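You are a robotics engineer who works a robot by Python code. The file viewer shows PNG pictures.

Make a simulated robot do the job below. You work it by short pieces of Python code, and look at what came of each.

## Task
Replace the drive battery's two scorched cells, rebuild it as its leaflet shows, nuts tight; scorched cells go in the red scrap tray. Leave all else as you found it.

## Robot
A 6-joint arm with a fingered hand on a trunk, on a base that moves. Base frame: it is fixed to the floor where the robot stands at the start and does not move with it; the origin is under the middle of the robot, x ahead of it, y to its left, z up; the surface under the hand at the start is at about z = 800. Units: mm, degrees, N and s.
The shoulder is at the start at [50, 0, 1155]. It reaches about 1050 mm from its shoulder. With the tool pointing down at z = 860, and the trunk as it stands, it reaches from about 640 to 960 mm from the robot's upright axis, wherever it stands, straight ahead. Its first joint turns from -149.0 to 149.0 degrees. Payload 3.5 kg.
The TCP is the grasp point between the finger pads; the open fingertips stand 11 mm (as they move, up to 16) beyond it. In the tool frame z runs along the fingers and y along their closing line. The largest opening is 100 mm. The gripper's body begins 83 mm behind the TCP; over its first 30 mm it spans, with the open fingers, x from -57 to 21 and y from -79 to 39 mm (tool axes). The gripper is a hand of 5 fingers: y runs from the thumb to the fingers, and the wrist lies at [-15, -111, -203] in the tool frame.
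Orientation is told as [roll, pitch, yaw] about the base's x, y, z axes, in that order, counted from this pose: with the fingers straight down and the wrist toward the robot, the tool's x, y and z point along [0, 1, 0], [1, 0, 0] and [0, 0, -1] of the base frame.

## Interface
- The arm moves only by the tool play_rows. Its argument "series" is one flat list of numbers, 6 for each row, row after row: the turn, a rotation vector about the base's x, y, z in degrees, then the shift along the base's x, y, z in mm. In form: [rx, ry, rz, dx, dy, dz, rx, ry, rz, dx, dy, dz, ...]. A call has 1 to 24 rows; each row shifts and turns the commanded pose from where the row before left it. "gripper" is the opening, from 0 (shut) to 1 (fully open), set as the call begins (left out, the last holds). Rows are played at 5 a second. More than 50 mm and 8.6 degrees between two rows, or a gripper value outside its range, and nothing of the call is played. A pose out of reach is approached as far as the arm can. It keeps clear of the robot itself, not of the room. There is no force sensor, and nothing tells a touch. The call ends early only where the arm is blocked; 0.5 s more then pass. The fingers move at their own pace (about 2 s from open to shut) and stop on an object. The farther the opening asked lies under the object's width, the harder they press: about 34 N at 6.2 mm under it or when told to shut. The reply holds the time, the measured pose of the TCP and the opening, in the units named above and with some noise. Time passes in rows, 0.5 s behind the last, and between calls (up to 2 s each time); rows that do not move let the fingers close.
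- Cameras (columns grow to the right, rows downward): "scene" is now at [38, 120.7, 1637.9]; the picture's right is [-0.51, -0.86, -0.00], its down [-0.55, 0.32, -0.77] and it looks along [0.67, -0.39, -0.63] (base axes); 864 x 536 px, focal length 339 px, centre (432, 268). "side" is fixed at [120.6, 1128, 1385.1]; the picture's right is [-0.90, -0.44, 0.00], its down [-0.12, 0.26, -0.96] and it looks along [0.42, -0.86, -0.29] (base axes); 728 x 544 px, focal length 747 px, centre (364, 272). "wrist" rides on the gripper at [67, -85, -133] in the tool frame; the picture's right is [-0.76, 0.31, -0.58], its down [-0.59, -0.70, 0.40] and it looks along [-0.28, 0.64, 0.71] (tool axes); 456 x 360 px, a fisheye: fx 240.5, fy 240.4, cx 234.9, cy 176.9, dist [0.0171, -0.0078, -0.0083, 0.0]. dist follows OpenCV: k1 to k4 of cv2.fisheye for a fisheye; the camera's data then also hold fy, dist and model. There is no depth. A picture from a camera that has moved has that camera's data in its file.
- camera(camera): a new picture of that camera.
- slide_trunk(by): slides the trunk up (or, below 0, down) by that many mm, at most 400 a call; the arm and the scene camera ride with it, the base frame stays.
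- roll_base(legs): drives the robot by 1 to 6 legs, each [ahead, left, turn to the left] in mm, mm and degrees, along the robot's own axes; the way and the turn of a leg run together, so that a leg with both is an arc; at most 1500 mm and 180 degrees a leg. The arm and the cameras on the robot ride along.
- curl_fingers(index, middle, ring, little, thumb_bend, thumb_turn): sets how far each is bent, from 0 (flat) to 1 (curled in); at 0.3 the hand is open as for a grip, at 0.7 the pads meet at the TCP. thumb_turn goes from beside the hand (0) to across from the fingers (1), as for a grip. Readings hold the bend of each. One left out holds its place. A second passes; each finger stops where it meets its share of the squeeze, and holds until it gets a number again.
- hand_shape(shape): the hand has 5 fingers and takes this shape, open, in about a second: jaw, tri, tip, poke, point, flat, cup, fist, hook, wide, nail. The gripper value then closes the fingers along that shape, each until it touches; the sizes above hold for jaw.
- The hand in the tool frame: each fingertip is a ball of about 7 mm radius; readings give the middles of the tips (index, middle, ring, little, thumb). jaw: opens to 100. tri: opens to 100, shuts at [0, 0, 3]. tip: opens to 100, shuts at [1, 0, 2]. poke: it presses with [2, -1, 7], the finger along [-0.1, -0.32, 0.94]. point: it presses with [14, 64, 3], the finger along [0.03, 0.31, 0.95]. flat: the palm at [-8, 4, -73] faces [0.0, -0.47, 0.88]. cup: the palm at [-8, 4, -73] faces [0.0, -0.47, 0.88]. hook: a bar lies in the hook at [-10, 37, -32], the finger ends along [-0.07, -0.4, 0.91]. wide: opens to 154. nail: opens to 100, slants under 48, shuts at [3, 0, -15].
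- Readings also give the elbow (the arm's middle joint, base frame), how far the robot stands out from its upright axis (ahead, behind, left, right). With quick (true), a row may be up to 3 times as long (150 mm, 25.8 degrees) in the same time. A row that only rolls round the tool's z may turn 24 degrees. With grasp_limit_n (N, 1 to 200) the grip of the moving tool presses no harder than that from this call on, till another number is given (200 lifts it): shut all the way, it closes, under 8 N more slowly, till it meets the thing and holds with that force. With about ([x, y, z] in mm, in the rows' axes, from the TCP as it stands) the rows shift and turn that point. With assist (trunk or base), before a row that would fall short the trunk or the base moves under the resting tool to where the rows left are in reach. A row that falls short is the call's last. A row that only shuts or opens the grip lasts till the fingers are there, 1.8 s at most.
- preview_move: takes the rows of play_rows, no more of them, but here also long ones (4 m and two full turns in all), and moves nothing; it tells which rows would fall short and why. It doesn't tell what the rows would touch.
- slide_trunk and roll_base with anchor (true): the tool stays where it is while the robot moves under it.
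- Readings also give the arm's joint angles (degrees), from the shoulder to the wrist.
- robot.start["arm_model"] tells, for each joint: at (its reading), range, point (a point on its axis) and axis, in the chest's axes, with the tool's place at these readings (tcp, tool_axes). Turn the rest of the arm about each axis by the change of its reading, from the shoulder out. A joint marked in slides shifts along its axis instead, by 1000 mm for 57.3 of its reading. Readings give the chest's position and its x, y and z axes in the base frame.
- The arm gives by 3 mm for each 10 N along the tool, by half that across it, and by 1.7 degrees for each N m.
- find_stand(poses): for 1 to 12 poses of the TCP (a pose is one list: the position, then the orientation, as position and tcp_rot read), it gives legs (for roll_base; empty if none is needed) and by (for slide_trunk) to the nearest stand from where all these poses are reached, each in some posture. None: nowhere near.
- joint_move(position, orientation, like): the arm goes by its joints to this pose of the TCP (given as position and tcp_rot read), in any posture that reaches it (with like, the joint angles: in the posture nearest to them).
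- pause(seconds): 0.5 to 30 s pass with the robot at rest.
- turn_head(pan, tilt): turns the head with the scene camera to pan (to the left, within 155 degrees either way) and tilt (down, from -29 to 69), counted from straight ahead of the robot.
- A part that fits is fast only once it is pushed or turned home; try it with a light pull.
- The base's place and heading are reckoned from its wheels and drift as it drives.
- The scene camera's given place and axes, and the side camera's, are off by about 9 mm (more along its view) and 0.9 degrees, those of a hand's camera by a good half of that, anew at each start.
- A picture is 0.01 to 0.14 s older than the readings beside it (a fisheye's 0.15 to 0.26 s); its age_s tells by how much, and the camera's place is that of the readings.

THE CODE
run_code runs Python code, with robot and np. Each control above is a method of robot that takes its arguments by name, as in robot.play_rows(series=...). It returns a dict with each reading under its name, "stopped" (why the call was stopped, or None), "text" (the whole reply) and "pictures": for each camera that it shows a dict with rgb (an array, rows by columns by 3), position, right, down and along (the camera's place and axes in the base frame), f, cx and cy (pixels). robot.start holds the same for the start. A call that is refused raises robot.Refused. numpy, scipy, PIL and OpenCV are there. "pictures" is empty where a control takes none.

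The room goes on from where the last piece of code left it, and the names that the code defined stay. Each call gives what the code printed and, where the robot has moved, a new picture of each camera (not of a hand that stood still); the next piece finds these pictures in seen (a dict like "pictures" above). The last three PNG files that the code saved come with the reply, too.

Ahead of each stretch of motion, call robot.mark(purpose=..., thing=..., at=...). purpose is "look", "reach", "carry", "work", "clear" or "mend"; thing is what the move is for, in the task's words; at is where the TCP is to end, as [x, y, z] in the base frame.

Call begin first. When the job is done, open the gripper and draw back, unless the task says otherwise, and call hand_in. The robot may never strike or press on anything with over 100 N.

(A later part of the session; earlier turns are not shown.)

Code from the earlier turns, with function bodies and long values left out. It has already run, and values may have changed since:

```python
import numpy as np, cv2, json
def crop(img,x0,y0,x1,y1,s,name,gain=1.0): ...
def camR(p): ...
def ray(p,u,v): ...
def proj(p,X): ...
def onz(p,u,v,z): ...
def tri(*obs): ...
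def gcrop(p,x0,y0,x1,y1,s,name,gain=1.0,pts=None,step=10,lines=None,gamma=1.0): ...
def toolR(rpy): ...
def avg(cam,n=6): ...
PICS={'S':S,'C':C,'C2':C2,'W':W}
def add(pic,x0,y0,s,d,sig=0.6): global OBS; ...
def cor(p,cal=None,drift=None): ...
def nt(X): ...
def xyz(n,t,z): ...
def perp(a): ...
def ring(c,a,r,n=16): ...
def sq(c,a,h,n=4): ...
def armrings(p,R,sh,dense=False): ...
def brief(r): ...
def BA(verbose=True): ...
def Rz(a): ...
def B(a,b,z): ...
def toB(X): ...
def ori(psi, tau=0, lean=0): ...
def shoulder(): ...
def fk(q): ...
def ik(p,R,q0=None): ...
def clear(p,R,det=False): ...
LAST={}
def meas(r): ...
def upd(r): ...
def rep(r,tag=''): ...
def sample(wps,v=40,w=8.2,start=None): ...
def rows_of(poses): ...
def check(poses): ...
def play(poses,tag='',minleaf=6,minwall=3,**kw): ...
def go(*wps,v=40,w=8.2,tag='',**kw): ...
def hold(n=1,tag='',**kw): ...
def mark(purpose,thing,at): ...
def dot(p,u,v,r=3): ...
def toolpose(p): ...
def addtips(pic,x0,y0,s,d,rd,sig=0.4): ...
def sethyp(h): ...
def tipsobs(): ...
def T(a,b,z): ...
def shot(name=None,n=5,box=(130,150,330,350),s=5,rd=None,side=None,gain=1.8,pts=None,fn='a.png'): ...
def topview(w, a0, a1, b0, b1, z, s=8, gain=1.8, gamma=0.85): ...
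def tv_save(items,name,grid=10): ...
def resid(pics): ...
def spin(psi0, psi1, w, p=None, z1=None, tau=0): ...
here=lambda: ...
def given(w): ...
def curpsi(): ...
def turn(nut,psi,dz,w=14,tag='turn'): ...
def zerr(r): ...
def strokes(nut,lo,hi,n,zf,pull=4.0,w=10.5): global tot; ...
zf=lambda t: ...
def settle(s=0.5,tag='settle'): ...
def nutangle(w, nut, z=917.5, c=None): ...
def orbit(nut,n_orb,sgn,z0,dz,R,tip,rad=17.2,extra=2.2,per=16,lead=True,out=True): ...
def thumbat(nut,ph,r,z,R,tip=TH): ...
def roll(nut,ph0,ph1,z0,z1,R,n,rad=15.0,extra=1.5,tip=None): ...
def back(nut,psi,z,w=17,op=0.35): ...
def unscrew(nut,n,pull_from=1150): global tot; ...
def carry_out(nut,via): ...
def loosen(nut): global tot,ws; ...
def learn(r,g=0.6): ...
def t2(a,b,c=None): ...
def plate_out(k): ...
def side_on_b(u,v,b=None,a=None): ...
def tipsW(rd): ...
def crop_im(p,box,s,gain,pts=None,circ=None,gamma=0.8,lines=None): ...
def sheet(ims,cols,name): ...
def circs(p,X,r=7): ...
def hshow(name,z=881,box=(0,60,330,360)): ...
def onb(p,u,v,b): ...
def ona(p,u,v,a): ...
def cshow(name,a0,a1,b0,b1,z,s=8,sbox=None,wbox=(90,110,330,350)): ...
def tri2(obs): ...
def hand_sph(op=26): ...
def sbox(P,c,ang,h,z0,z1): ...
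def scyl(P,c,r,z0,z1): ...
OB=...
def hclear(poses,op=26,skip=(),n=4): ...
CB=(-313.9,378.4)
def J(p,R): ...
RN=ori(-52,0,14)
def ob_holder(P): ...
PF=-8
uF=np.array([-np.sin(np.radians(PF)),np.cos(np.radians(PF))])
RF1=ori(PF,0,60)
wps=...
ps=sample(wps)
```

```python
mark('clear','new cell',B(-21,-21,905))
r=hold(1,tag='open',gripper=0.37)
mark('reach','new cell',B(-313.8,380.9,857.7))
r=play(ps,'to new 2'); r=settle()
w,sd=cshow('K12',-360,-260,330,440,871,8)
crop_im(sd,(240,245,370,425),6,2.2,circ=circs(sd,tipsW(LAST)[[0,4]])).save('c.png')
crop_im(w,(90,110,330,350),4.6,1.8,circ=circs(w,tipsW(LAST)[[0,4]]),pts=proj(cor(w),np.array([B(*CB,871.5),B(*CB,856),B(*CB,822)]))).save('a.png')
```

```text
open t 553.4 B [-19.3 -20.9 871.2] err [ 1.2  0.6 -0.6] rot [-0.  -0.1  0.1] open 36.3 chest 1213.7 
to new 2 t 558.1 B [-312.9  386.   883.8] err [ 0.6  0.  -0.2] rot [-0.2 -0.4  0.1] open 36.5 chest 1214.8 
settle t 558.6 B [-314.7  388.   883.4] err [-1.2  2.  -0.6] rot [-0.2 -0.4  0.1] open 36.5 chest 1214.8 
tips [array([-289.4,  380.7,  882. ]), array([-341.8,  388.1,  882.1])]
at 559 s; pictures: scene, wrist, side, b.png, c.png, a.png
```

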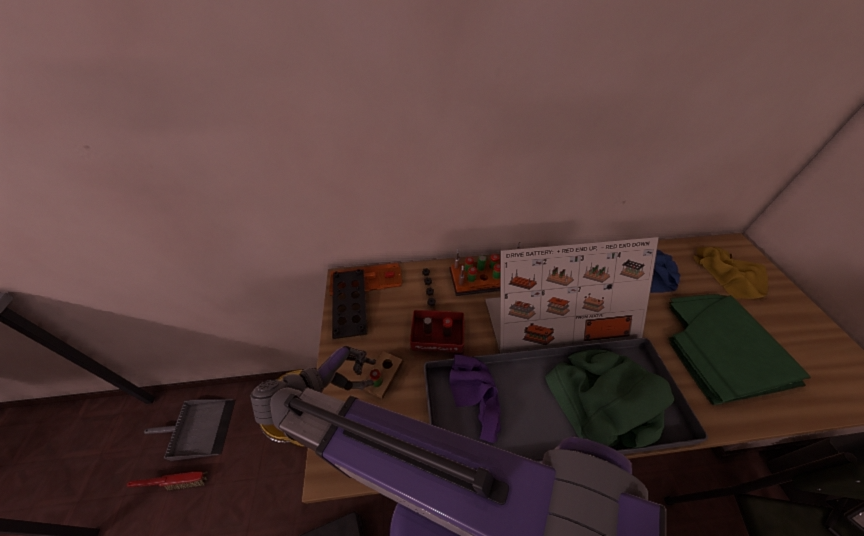

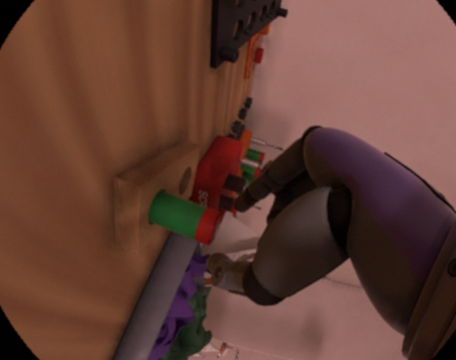

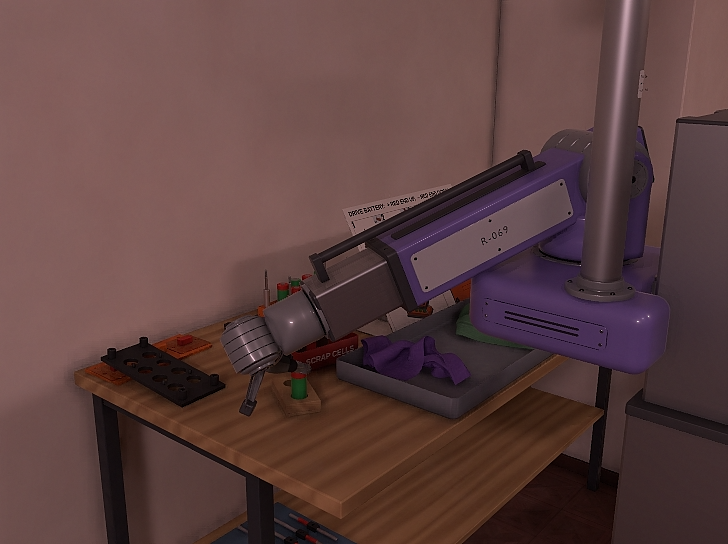

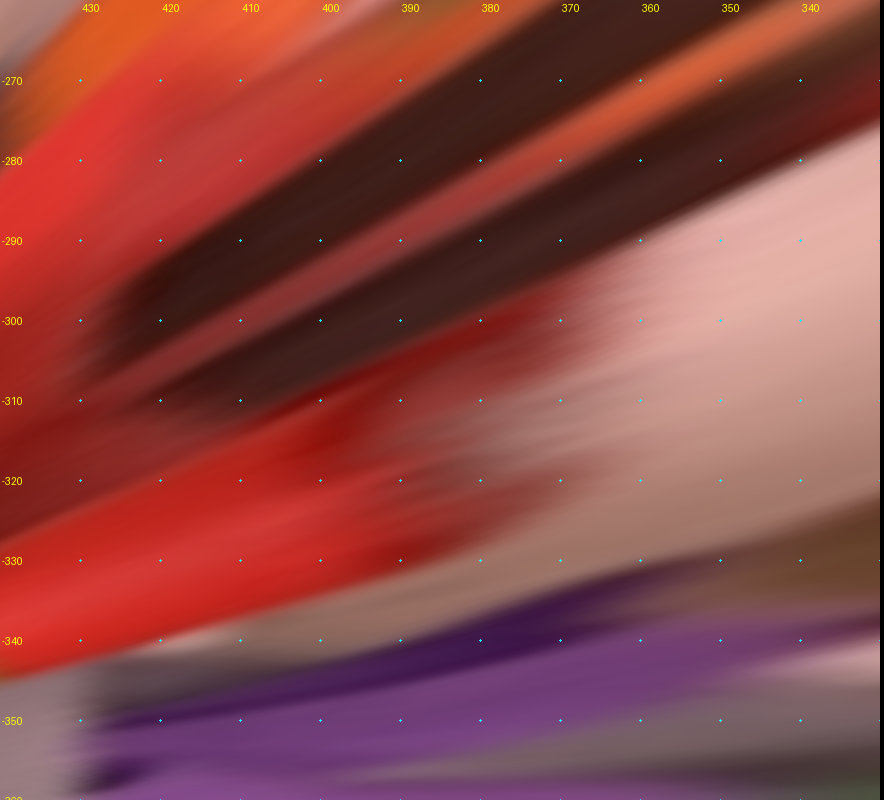

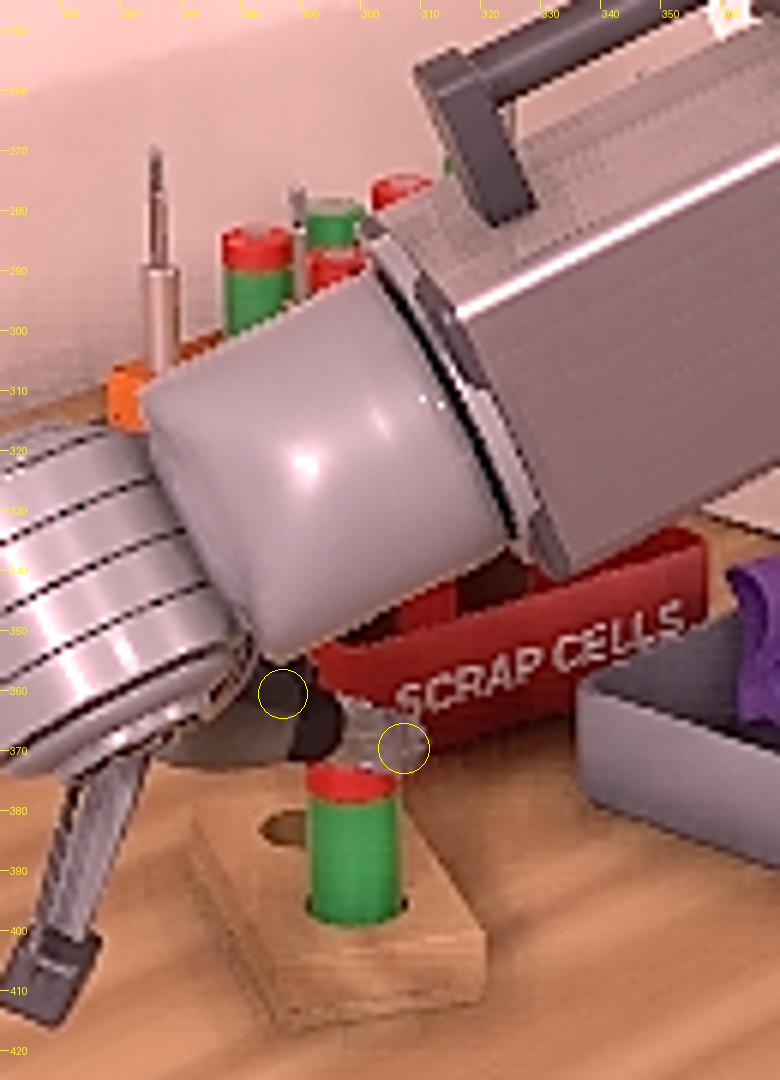

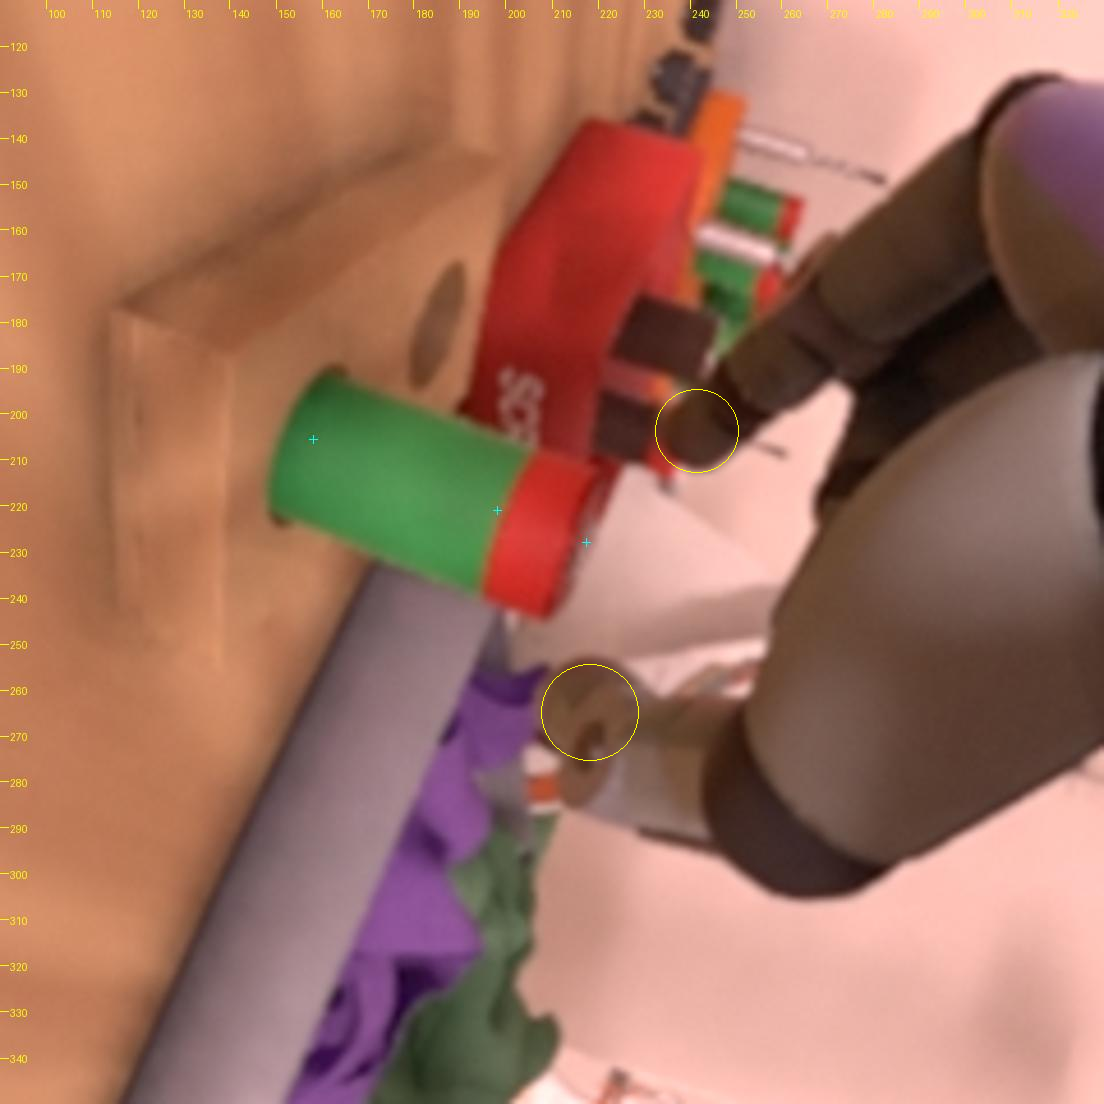

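```python
r=go((B(-312.6,380.4,857),RF1),v=10,tag='down'); r=settle()
w=shot('K13',box=None); t=tipsW(LAST)[[0,4]]; print([toB(x).round(1) for x in t],toB(t.mean(0)))
crop_im(w,(130,140,330,340),5.5,1.8,circ=circs(w,t),pts=proj(cor(w),np.array([B(*CB,871.5),B(*CB,856),B(*CB,822)]))).save('a.png')
sc=avg('scene',8); crop_im(sc,(330,335,410,410),13,1.9,circ=circs(sc,t)).save('b.png')
sd=avg('side',8); crop_im(sd,(230,340,340,440),9,2.2,circ=circs(sd,t)).save('c.png')
```

```text
down t 559.8 B [-313.3  381.3  855.9] err [-0.7  0.9 -1.1] rot [-0.4 -0.4  0.1] open 36.5 chest 1214.8 
settle t 560.3 B [-313.3  381.6  855.4] err [-0.7  1.2 -1.6] rot [-0.  -0.3  0.1] open 36.5 chest 1214.8 
[array([-287.9,  374.2,  853.9]), array([-340.3,  381.6,  854.2])] [-314.1  377.9  854.1]
at 560 s; pictures: scene, wrist, side, a.png, b.png, c.png
```

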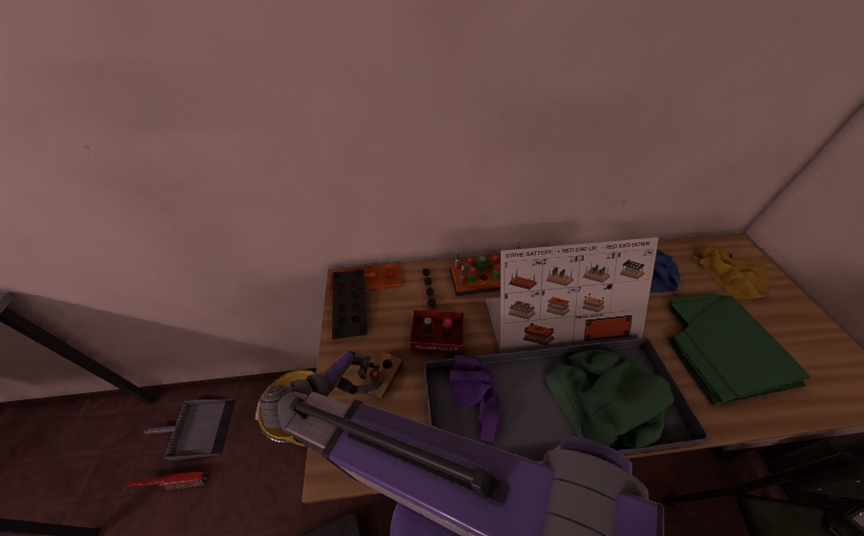

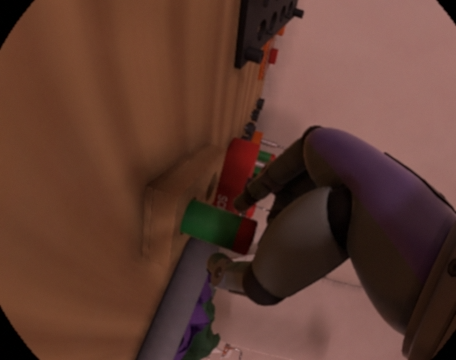

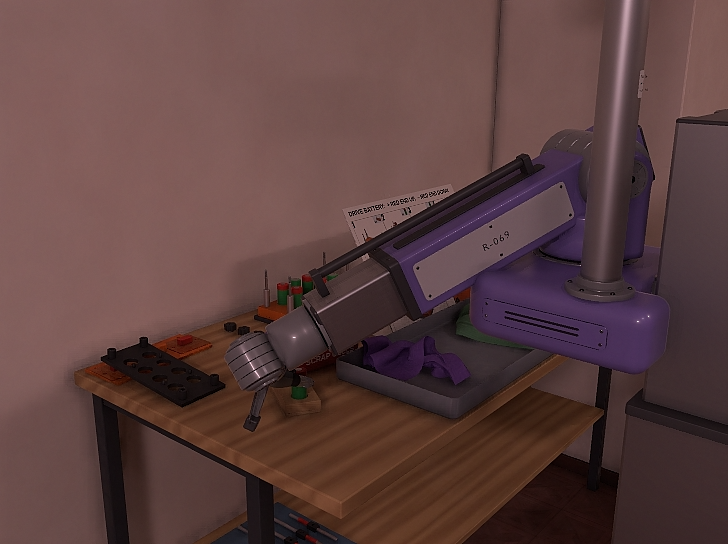

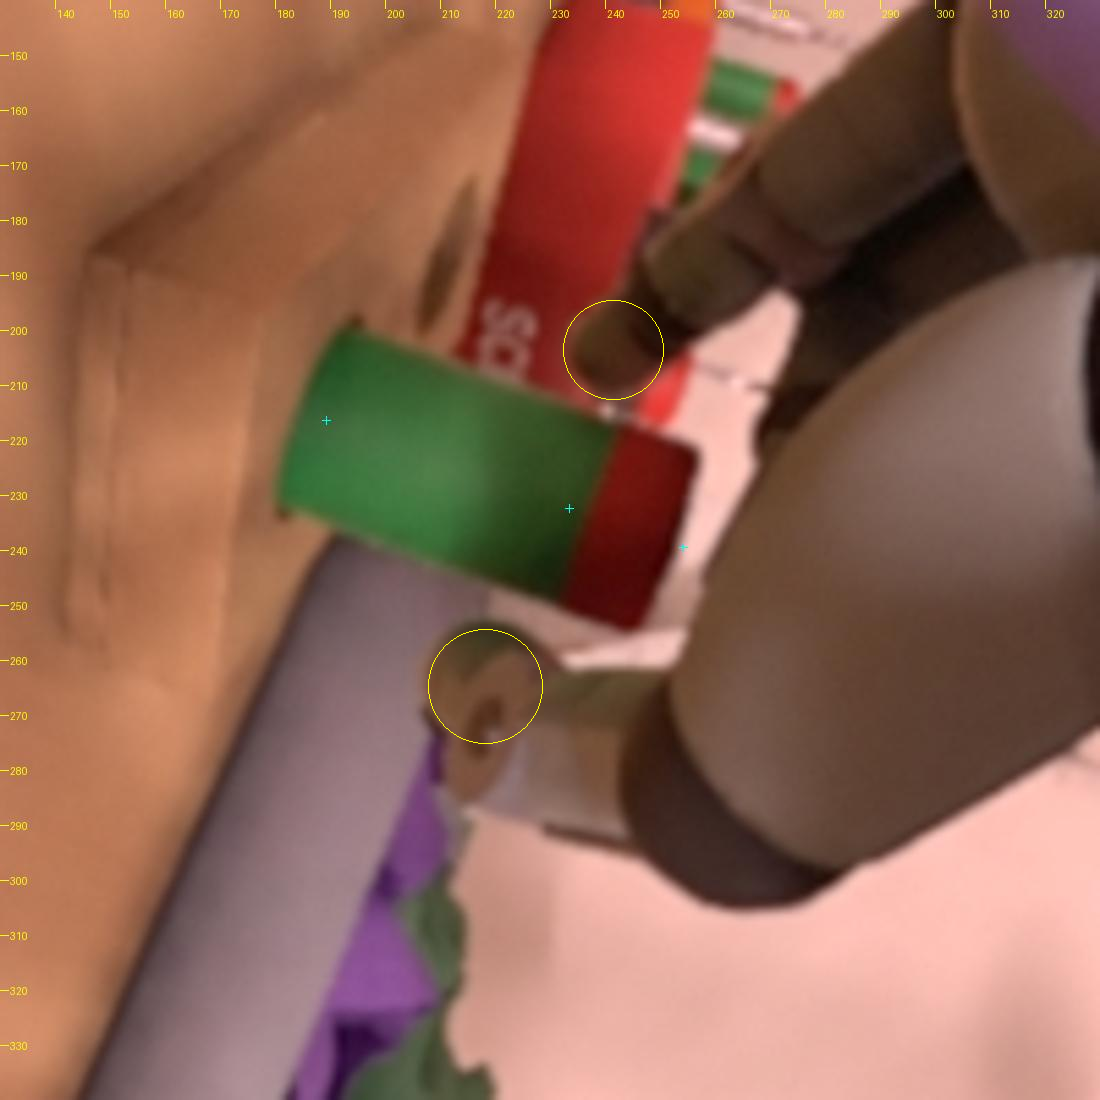

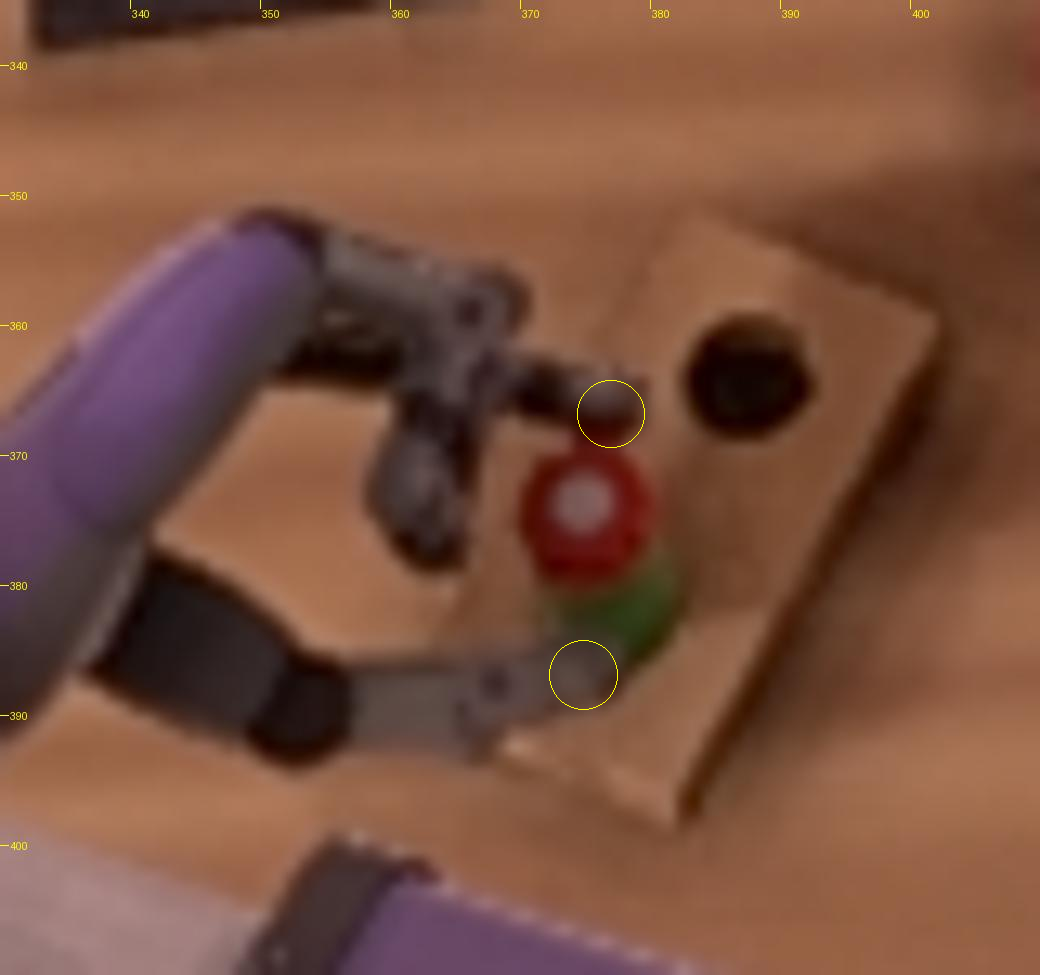

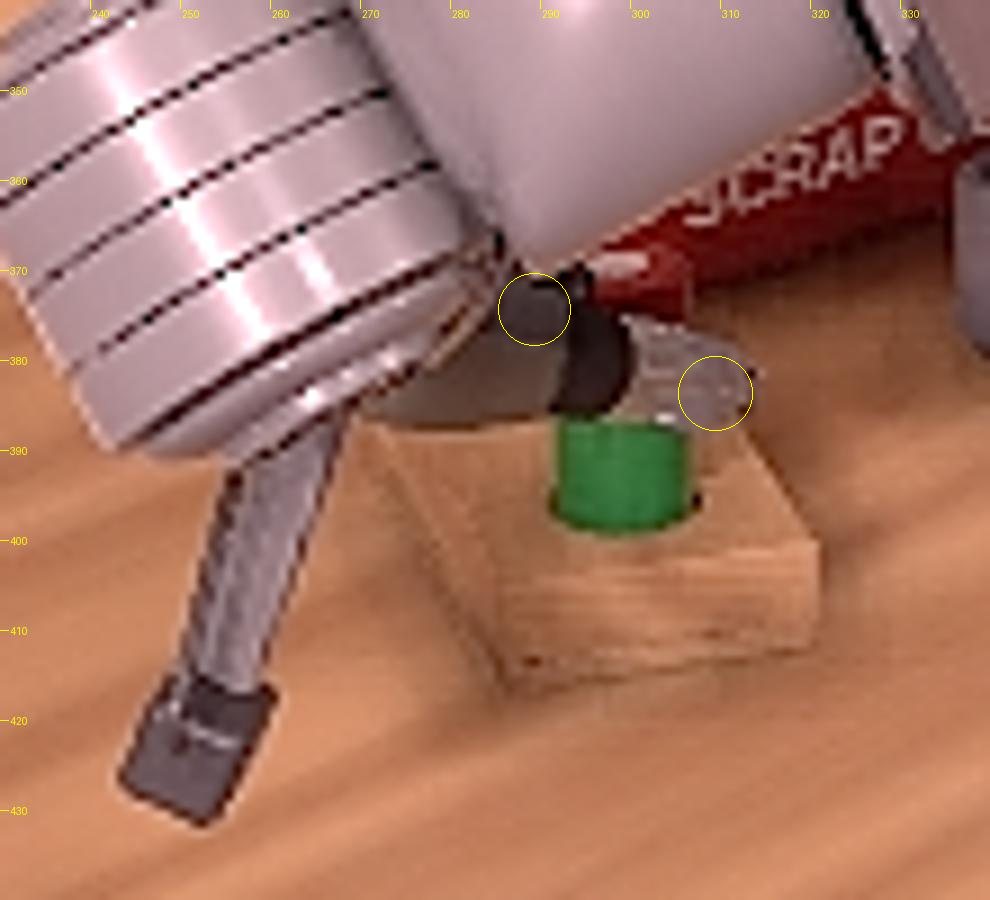

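```python
r=hold(1,tag='pinch',gripper=0.15,grasp_limit_n=16); print(r['fingertips'])
tp=np.array(r['fingertips']); assert 30<tp[0,1]-tp[4,1]<39
r=settle(); w=shot('K14',box=None)
FS=np.array([-68,296.]); RF2=ori(PF,0,-30)
mark('carry','new cell',B(*FS,816.5))
wps=[(B(-312.8,380.6,878),RF1,7),(B(-305,378,893),ori(PF,0,57),18),(B(-170,340,895),ori(PF,0,15),35),(B(-80,302,862),ori(PF,0,-26),30),(B(*FS,834),RF2,14)]
ps=sample(wps,w=7.5); print(check(ps),hclear(ps,26,('cellB',)))
r=play(ps,'turn 1'); r=settle(); print(r['fingertips'])
w=shot('K15',box=None); t=tipsW(LAST)[[0,4]]; print([toB(x).round(1) for x in t],toB(t.mean(0)))
sheet([crop_im(PICS[k],(140,170,290,300),3.8,2.0) for k in ('K14','K15')],2,'a.png')
sd=avg('side',8); PICS['SDK15']=sd; crop_im(sd,(160,290,290,400),8,2.2,circ=circs(sd,t)).save('c.png')
sc=avg('scene',8); crop_im(sc,(360,260,440,340),12,1.9,circ=circs(sc,t)).save('b.png')
```

```text
pinch t 561.6 B [-313.2  381.5  855.7] err [-0.6  1.1 -1.3] rot [-0.  -0.3  0.1] open 20.6 chest 1214.8 
[[1.1, 16.8, 3.4], [-9.4, -15.1, -38.1], [-23.4, -17.3, -46.0], [-30.9, -16.7, -55.4], [0.3, -18.0, 1.5]]
settle t 562.1 B [-313.3  381.6  855.6] err [-0.7  1.2 -1.4] rot [-0.  -0.3  0.1] open 19.6 chest 1214.8 
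{'n': 19, 'leaf': 125, 'wall': 149, 'table': 50, 'ext': (1.4, 5.6), 'q4': 59, 'q5': (-100, -25), 'q6': 53} [(23.8, 'table', 21), (24.7, 'tray', 24), (29.0, 'block', 0), (35.1, 'nuts', 16)]
turn 1 t 567.1 B [-67.7 296.2 834. ] err [0.3 0.2 0. ] rot [-0.1 -0.2 -0.2] open 19.1 chest 1214.6 
settle t 567.6 B [-67.9 296.3 833.5] err [ 0.1  0.3 -0.5] rot [-0.1 -0.2 -0.2] open 19.1 chest 1214.6 
[[0.7, 15.9, 2.7], [-8.5, -14.7, -48.6], [-23.1, -20.3, -54.6], [-32.3, -17.1, -63.2], [1.5, -17.9, 2.0]]
[array([-51.9, 296. , 831.6]), array([-85.3, 301.1, 832.5])] [-68.6 298.5 832. ]
at 568 s; pictures: scene, wrist, side, a.png, c.png, b.png
```

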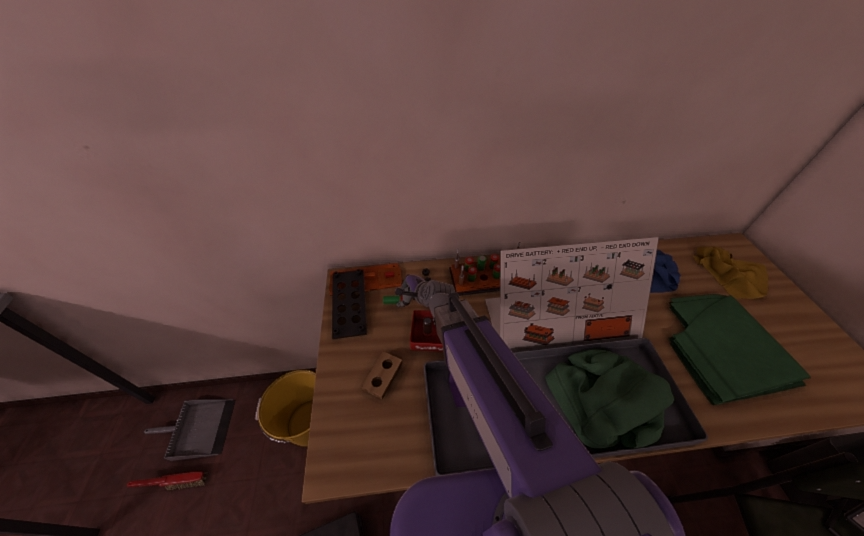

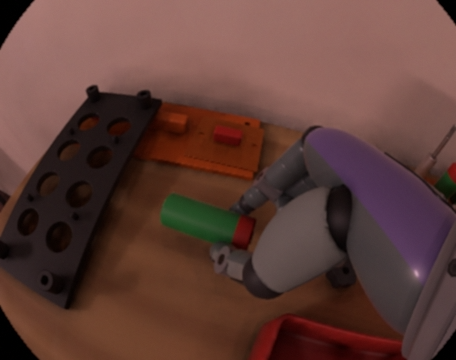

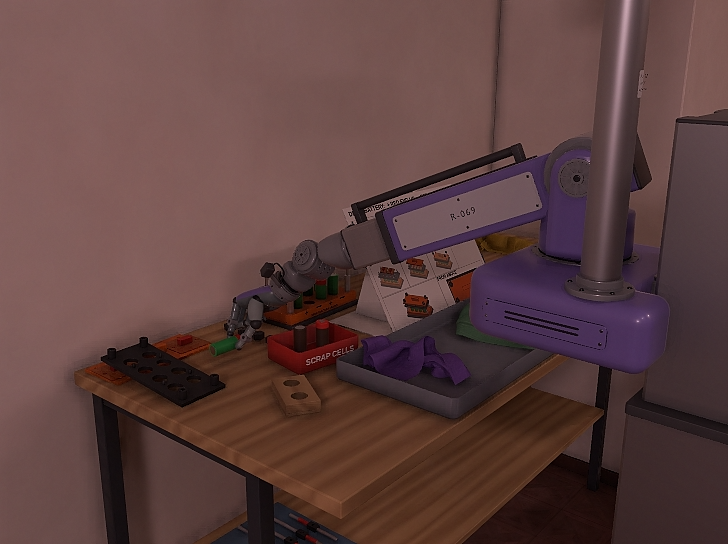

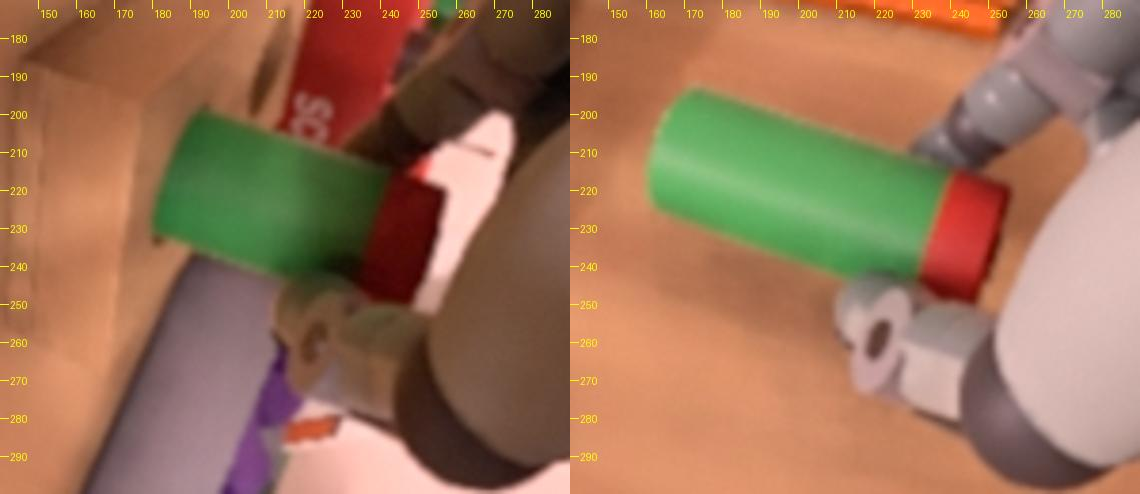

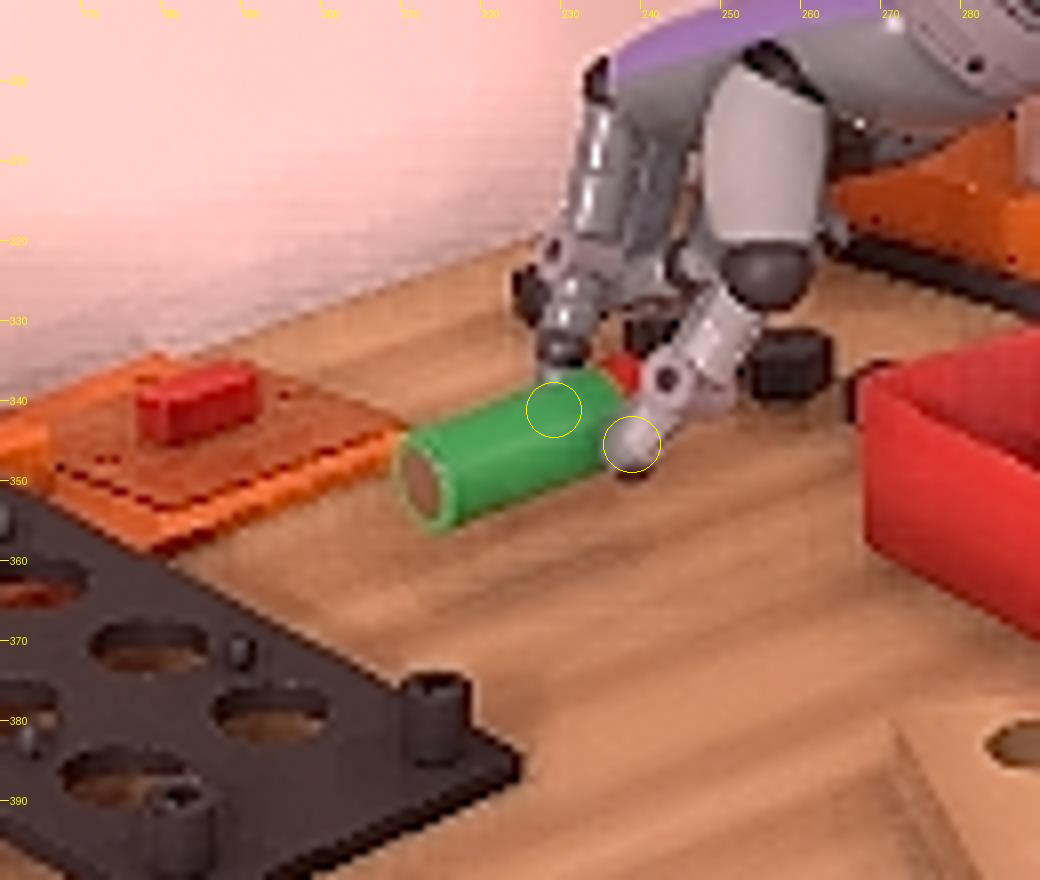

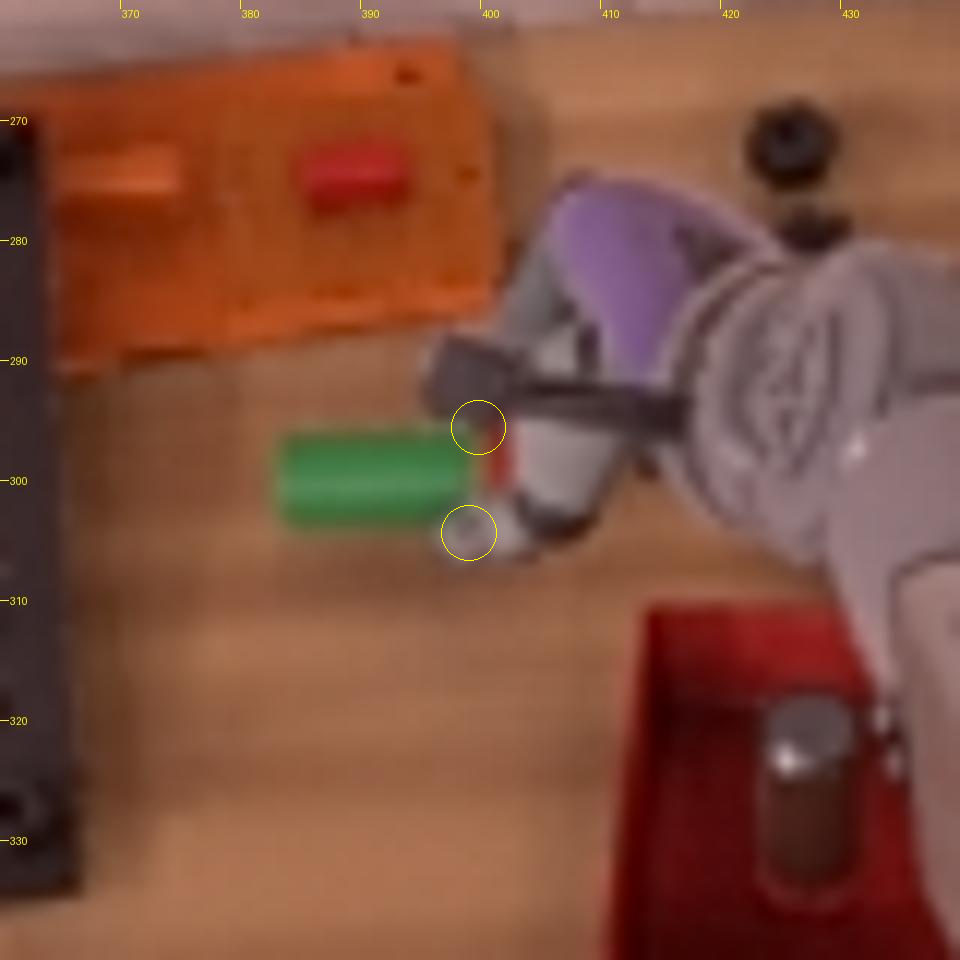

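```python
print(tri2([(sd,213,350.6),(sc,383.2,300)]))
r=go((B(*FS,820),RF2,6),(B(*FS,815.8),RF2,2.5),tag='lay'); r=settle()
w=shot('K16',box=None); t=tipsW(LAST)[[0,4]]; print([toB(x).round(1) for x in t],toB(t.mean(0)))
sheet([crop_im(PICS[k],(140,170,290,300),3.8,2.0) for k in ('K15','K16')],2,'a.png')
sd=avg('side',8); PICS['SDK16']=sd; crop_im(sd,(160,290,290,400),8,2.2,circ=circs(sd,t)).save('c.png')
sc=avg('scene',8); crop_im(sc,(360,260,440,340),12,1.9,circ=circs(sc,t)).save('b.png')
```

```text
(array([-61.3, 347.6, 831.1]), [array([-0.3, -0.2]), array([0.1, 0.2])])
lay t 569.0 B [-68.3 296.4 815.4] err [-0.3  0.4 -0.4] rot [-0.1 -0.2 -0.2] open 19.3 chest 1214.6 
settle t 569.5 B [-68.4 296.3 815.5] err [-0.4  0.3 -0.3] rot [-0.1 -0.2 -0.2] open 19.3 chest 1214.6 
[array([-52.4, 296. , 813.6]), array([-85.8, 301.1, 814.5])] [-69.1 298.5 814. ]
at 570 s; pictures: scene, wrist, side, a.png, c.png, b.png
```

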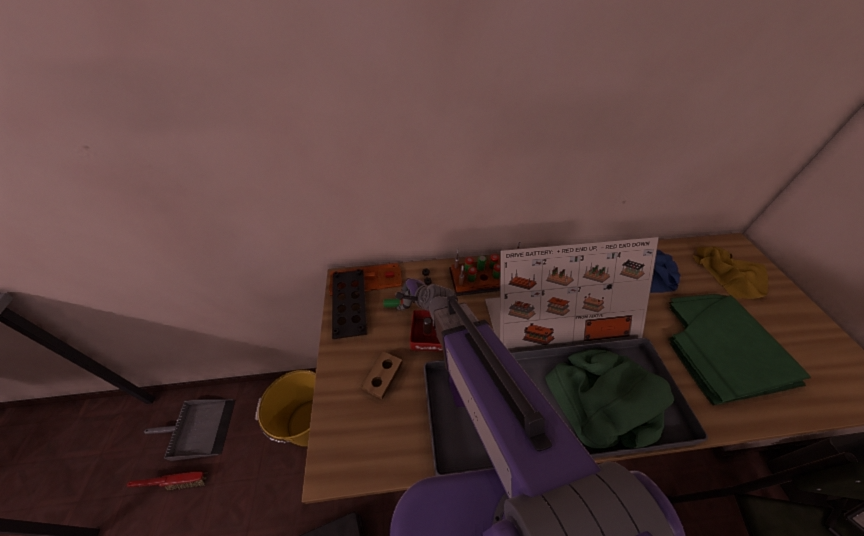

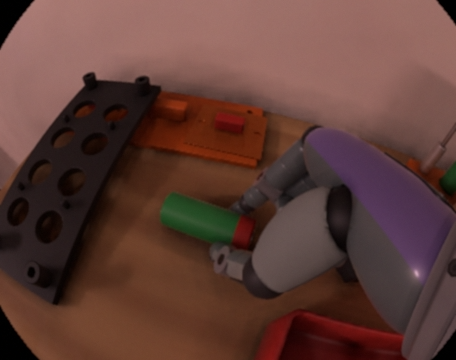

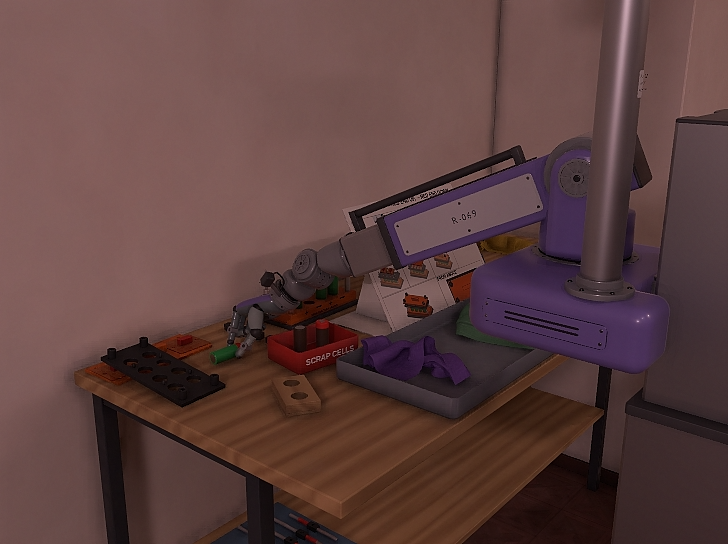

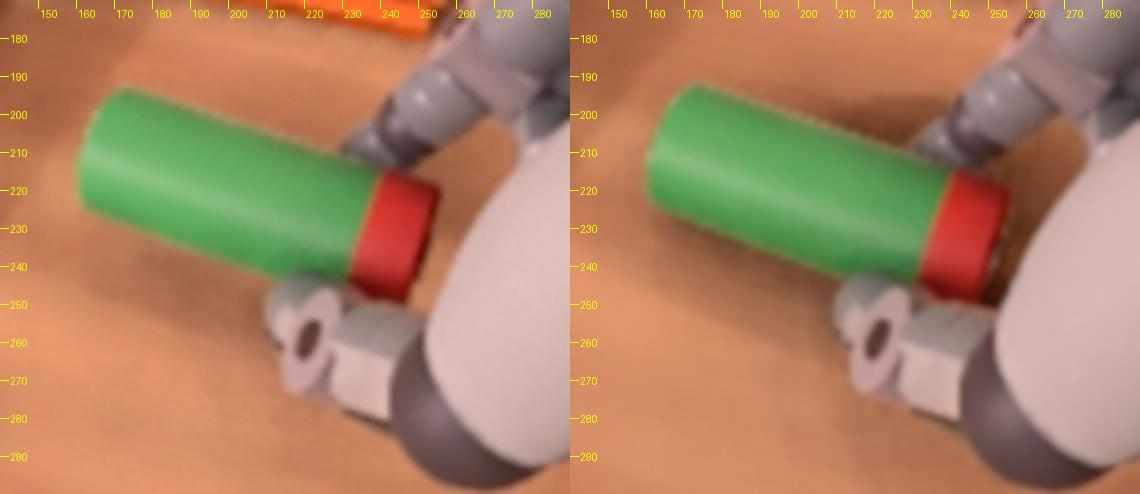

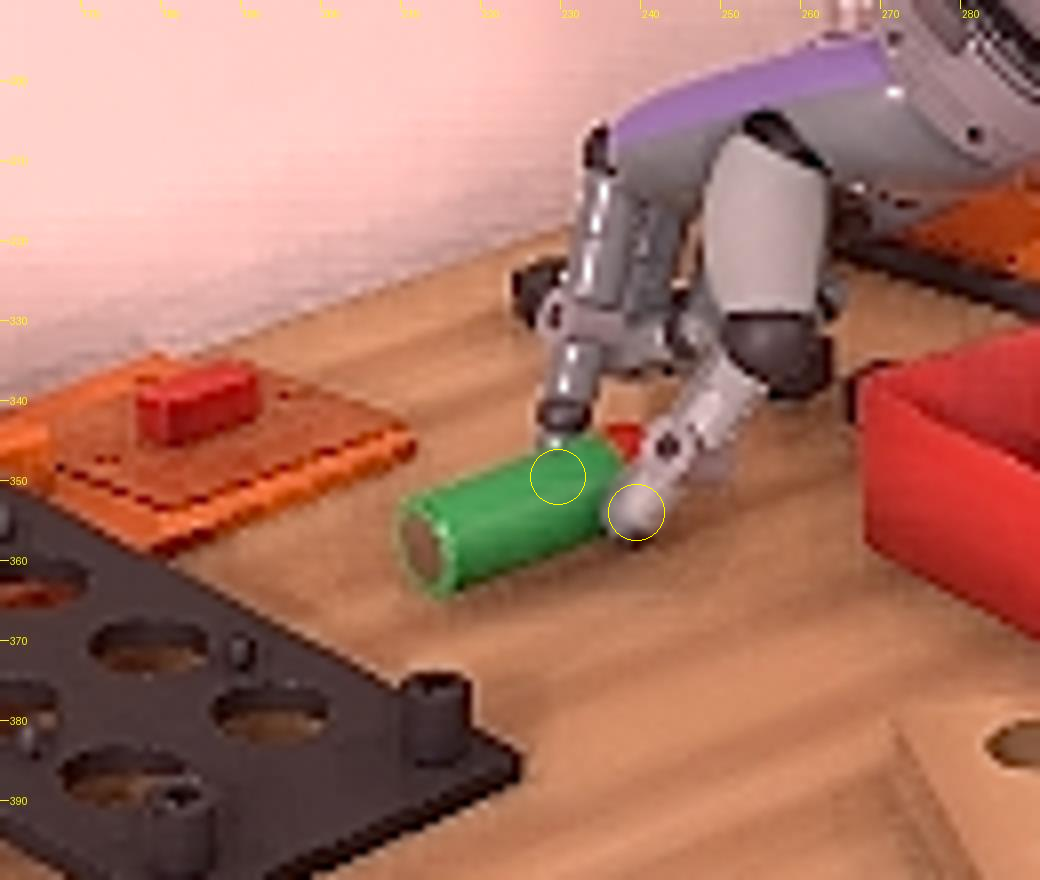

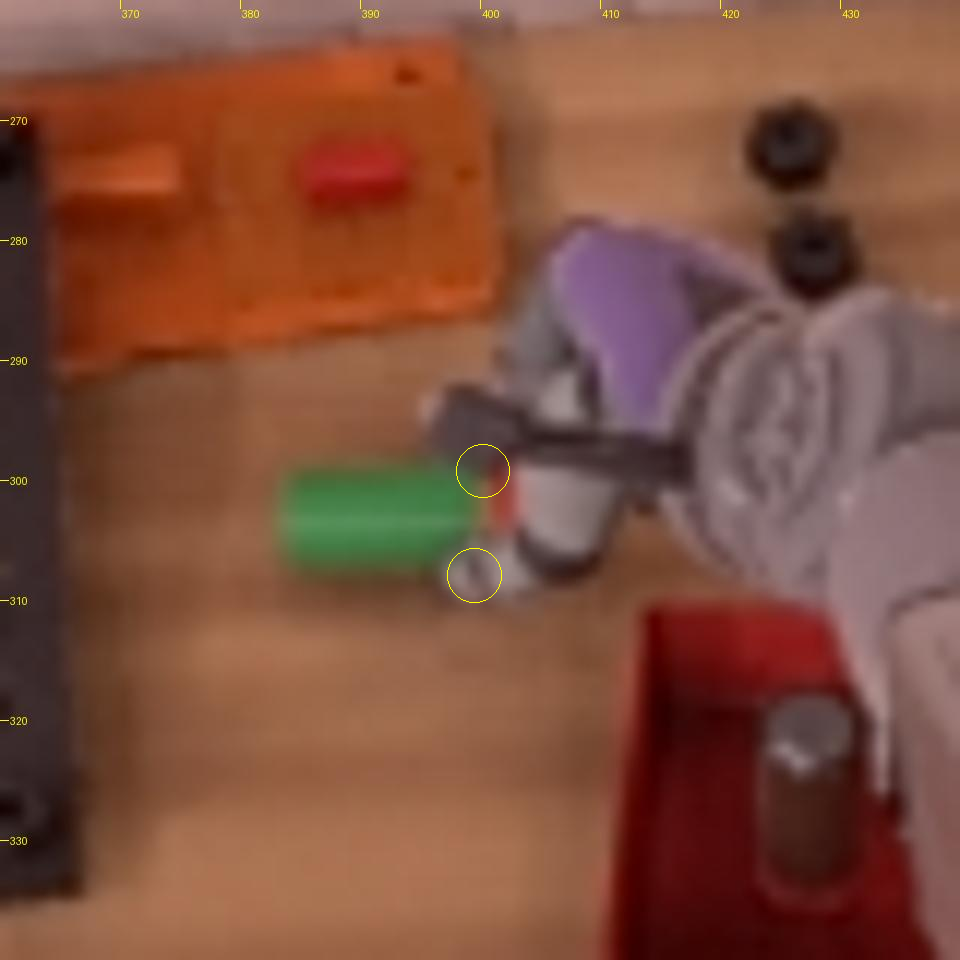

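```python
mark('clear','new cell',B(*FS,815.5))
r=play([(B(*FS,815.3),RF2)],'open',gripper=0.40)
r=hold(1,tag='open') if r['opening']<36 else r
FS2=np.array([-63.2,335.5]); RF3=ori(PF,0,47)
mark('reach','new cell',B(*FS2,816.3))
ps=sample([(B(-65.6,316,818),ori(PF,0,8.5)),(B(*FS2,816.5),RF3)],w=8.2); print(check(ps),hclear(ps,42,('cellB',)))
r=play(ps,'roll'); r=settle()
w=shot('K17',box=None); t=tipsW(LAST)[[0,4]]; print([toB(x).round(1) for x in t],toB(t.mean(0)))
crop_im(w,(130,140,330,340),5.5,1.8,circ=circs(w,t),pts=proj(cor(w),np.array([B(-61.6,347.6,814),B(-71.3,283.3,814)]))).save('a.png')
sd=avg('side',8); PICS['SDK17']=sd; crop_im(sd,(160,290,290,400),8,2.2,circ=circs(sd,t)).save('c.png')
sc=avg('scene',8); crop_im(sc,(360,260,440,340),12,1.9,circ=circs(sc,t)).save('b.png')
```

```text
open t 571.2 B [-67.9 296.3 816.1] err [0.1 0.3 0.8] rot [-0.1 -0.2 -0.2] open 37.6 chest 1214.6 
{'n': 11, 'leaf': 140, 'wall': 140, 'table': 25, 'ext': (4.3, 12.3), 'q4': 60, 'q5': (-76, -24), 'q6': 49} [(5.3, 'table', 0), (16.8, 'tray', 24), (21.1, 'holder', 27), (26.4, 'nuts', 16)]
roll t 574.5 B [-62.7 334.2 815.2] err [ 0.5 -1.3 -1.3] rot [-0.2 -0.2  0.2] open 37.6 chest 1213.5 
settle t 575.0 B [-62.8 334.3 815.2] err [ 0.4 -1.2 -1.3] rot [-0.2 -0.2  0.2] open 37.6 chest 1213.5 
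[array([-36.2, 327.7, 812. ]), array([-91.3, 335.9, 813. ])] [-63.7 331.8 812.5]
at 575 s; pictures: scene, wrist, side, a.png, c.png, b.png
```

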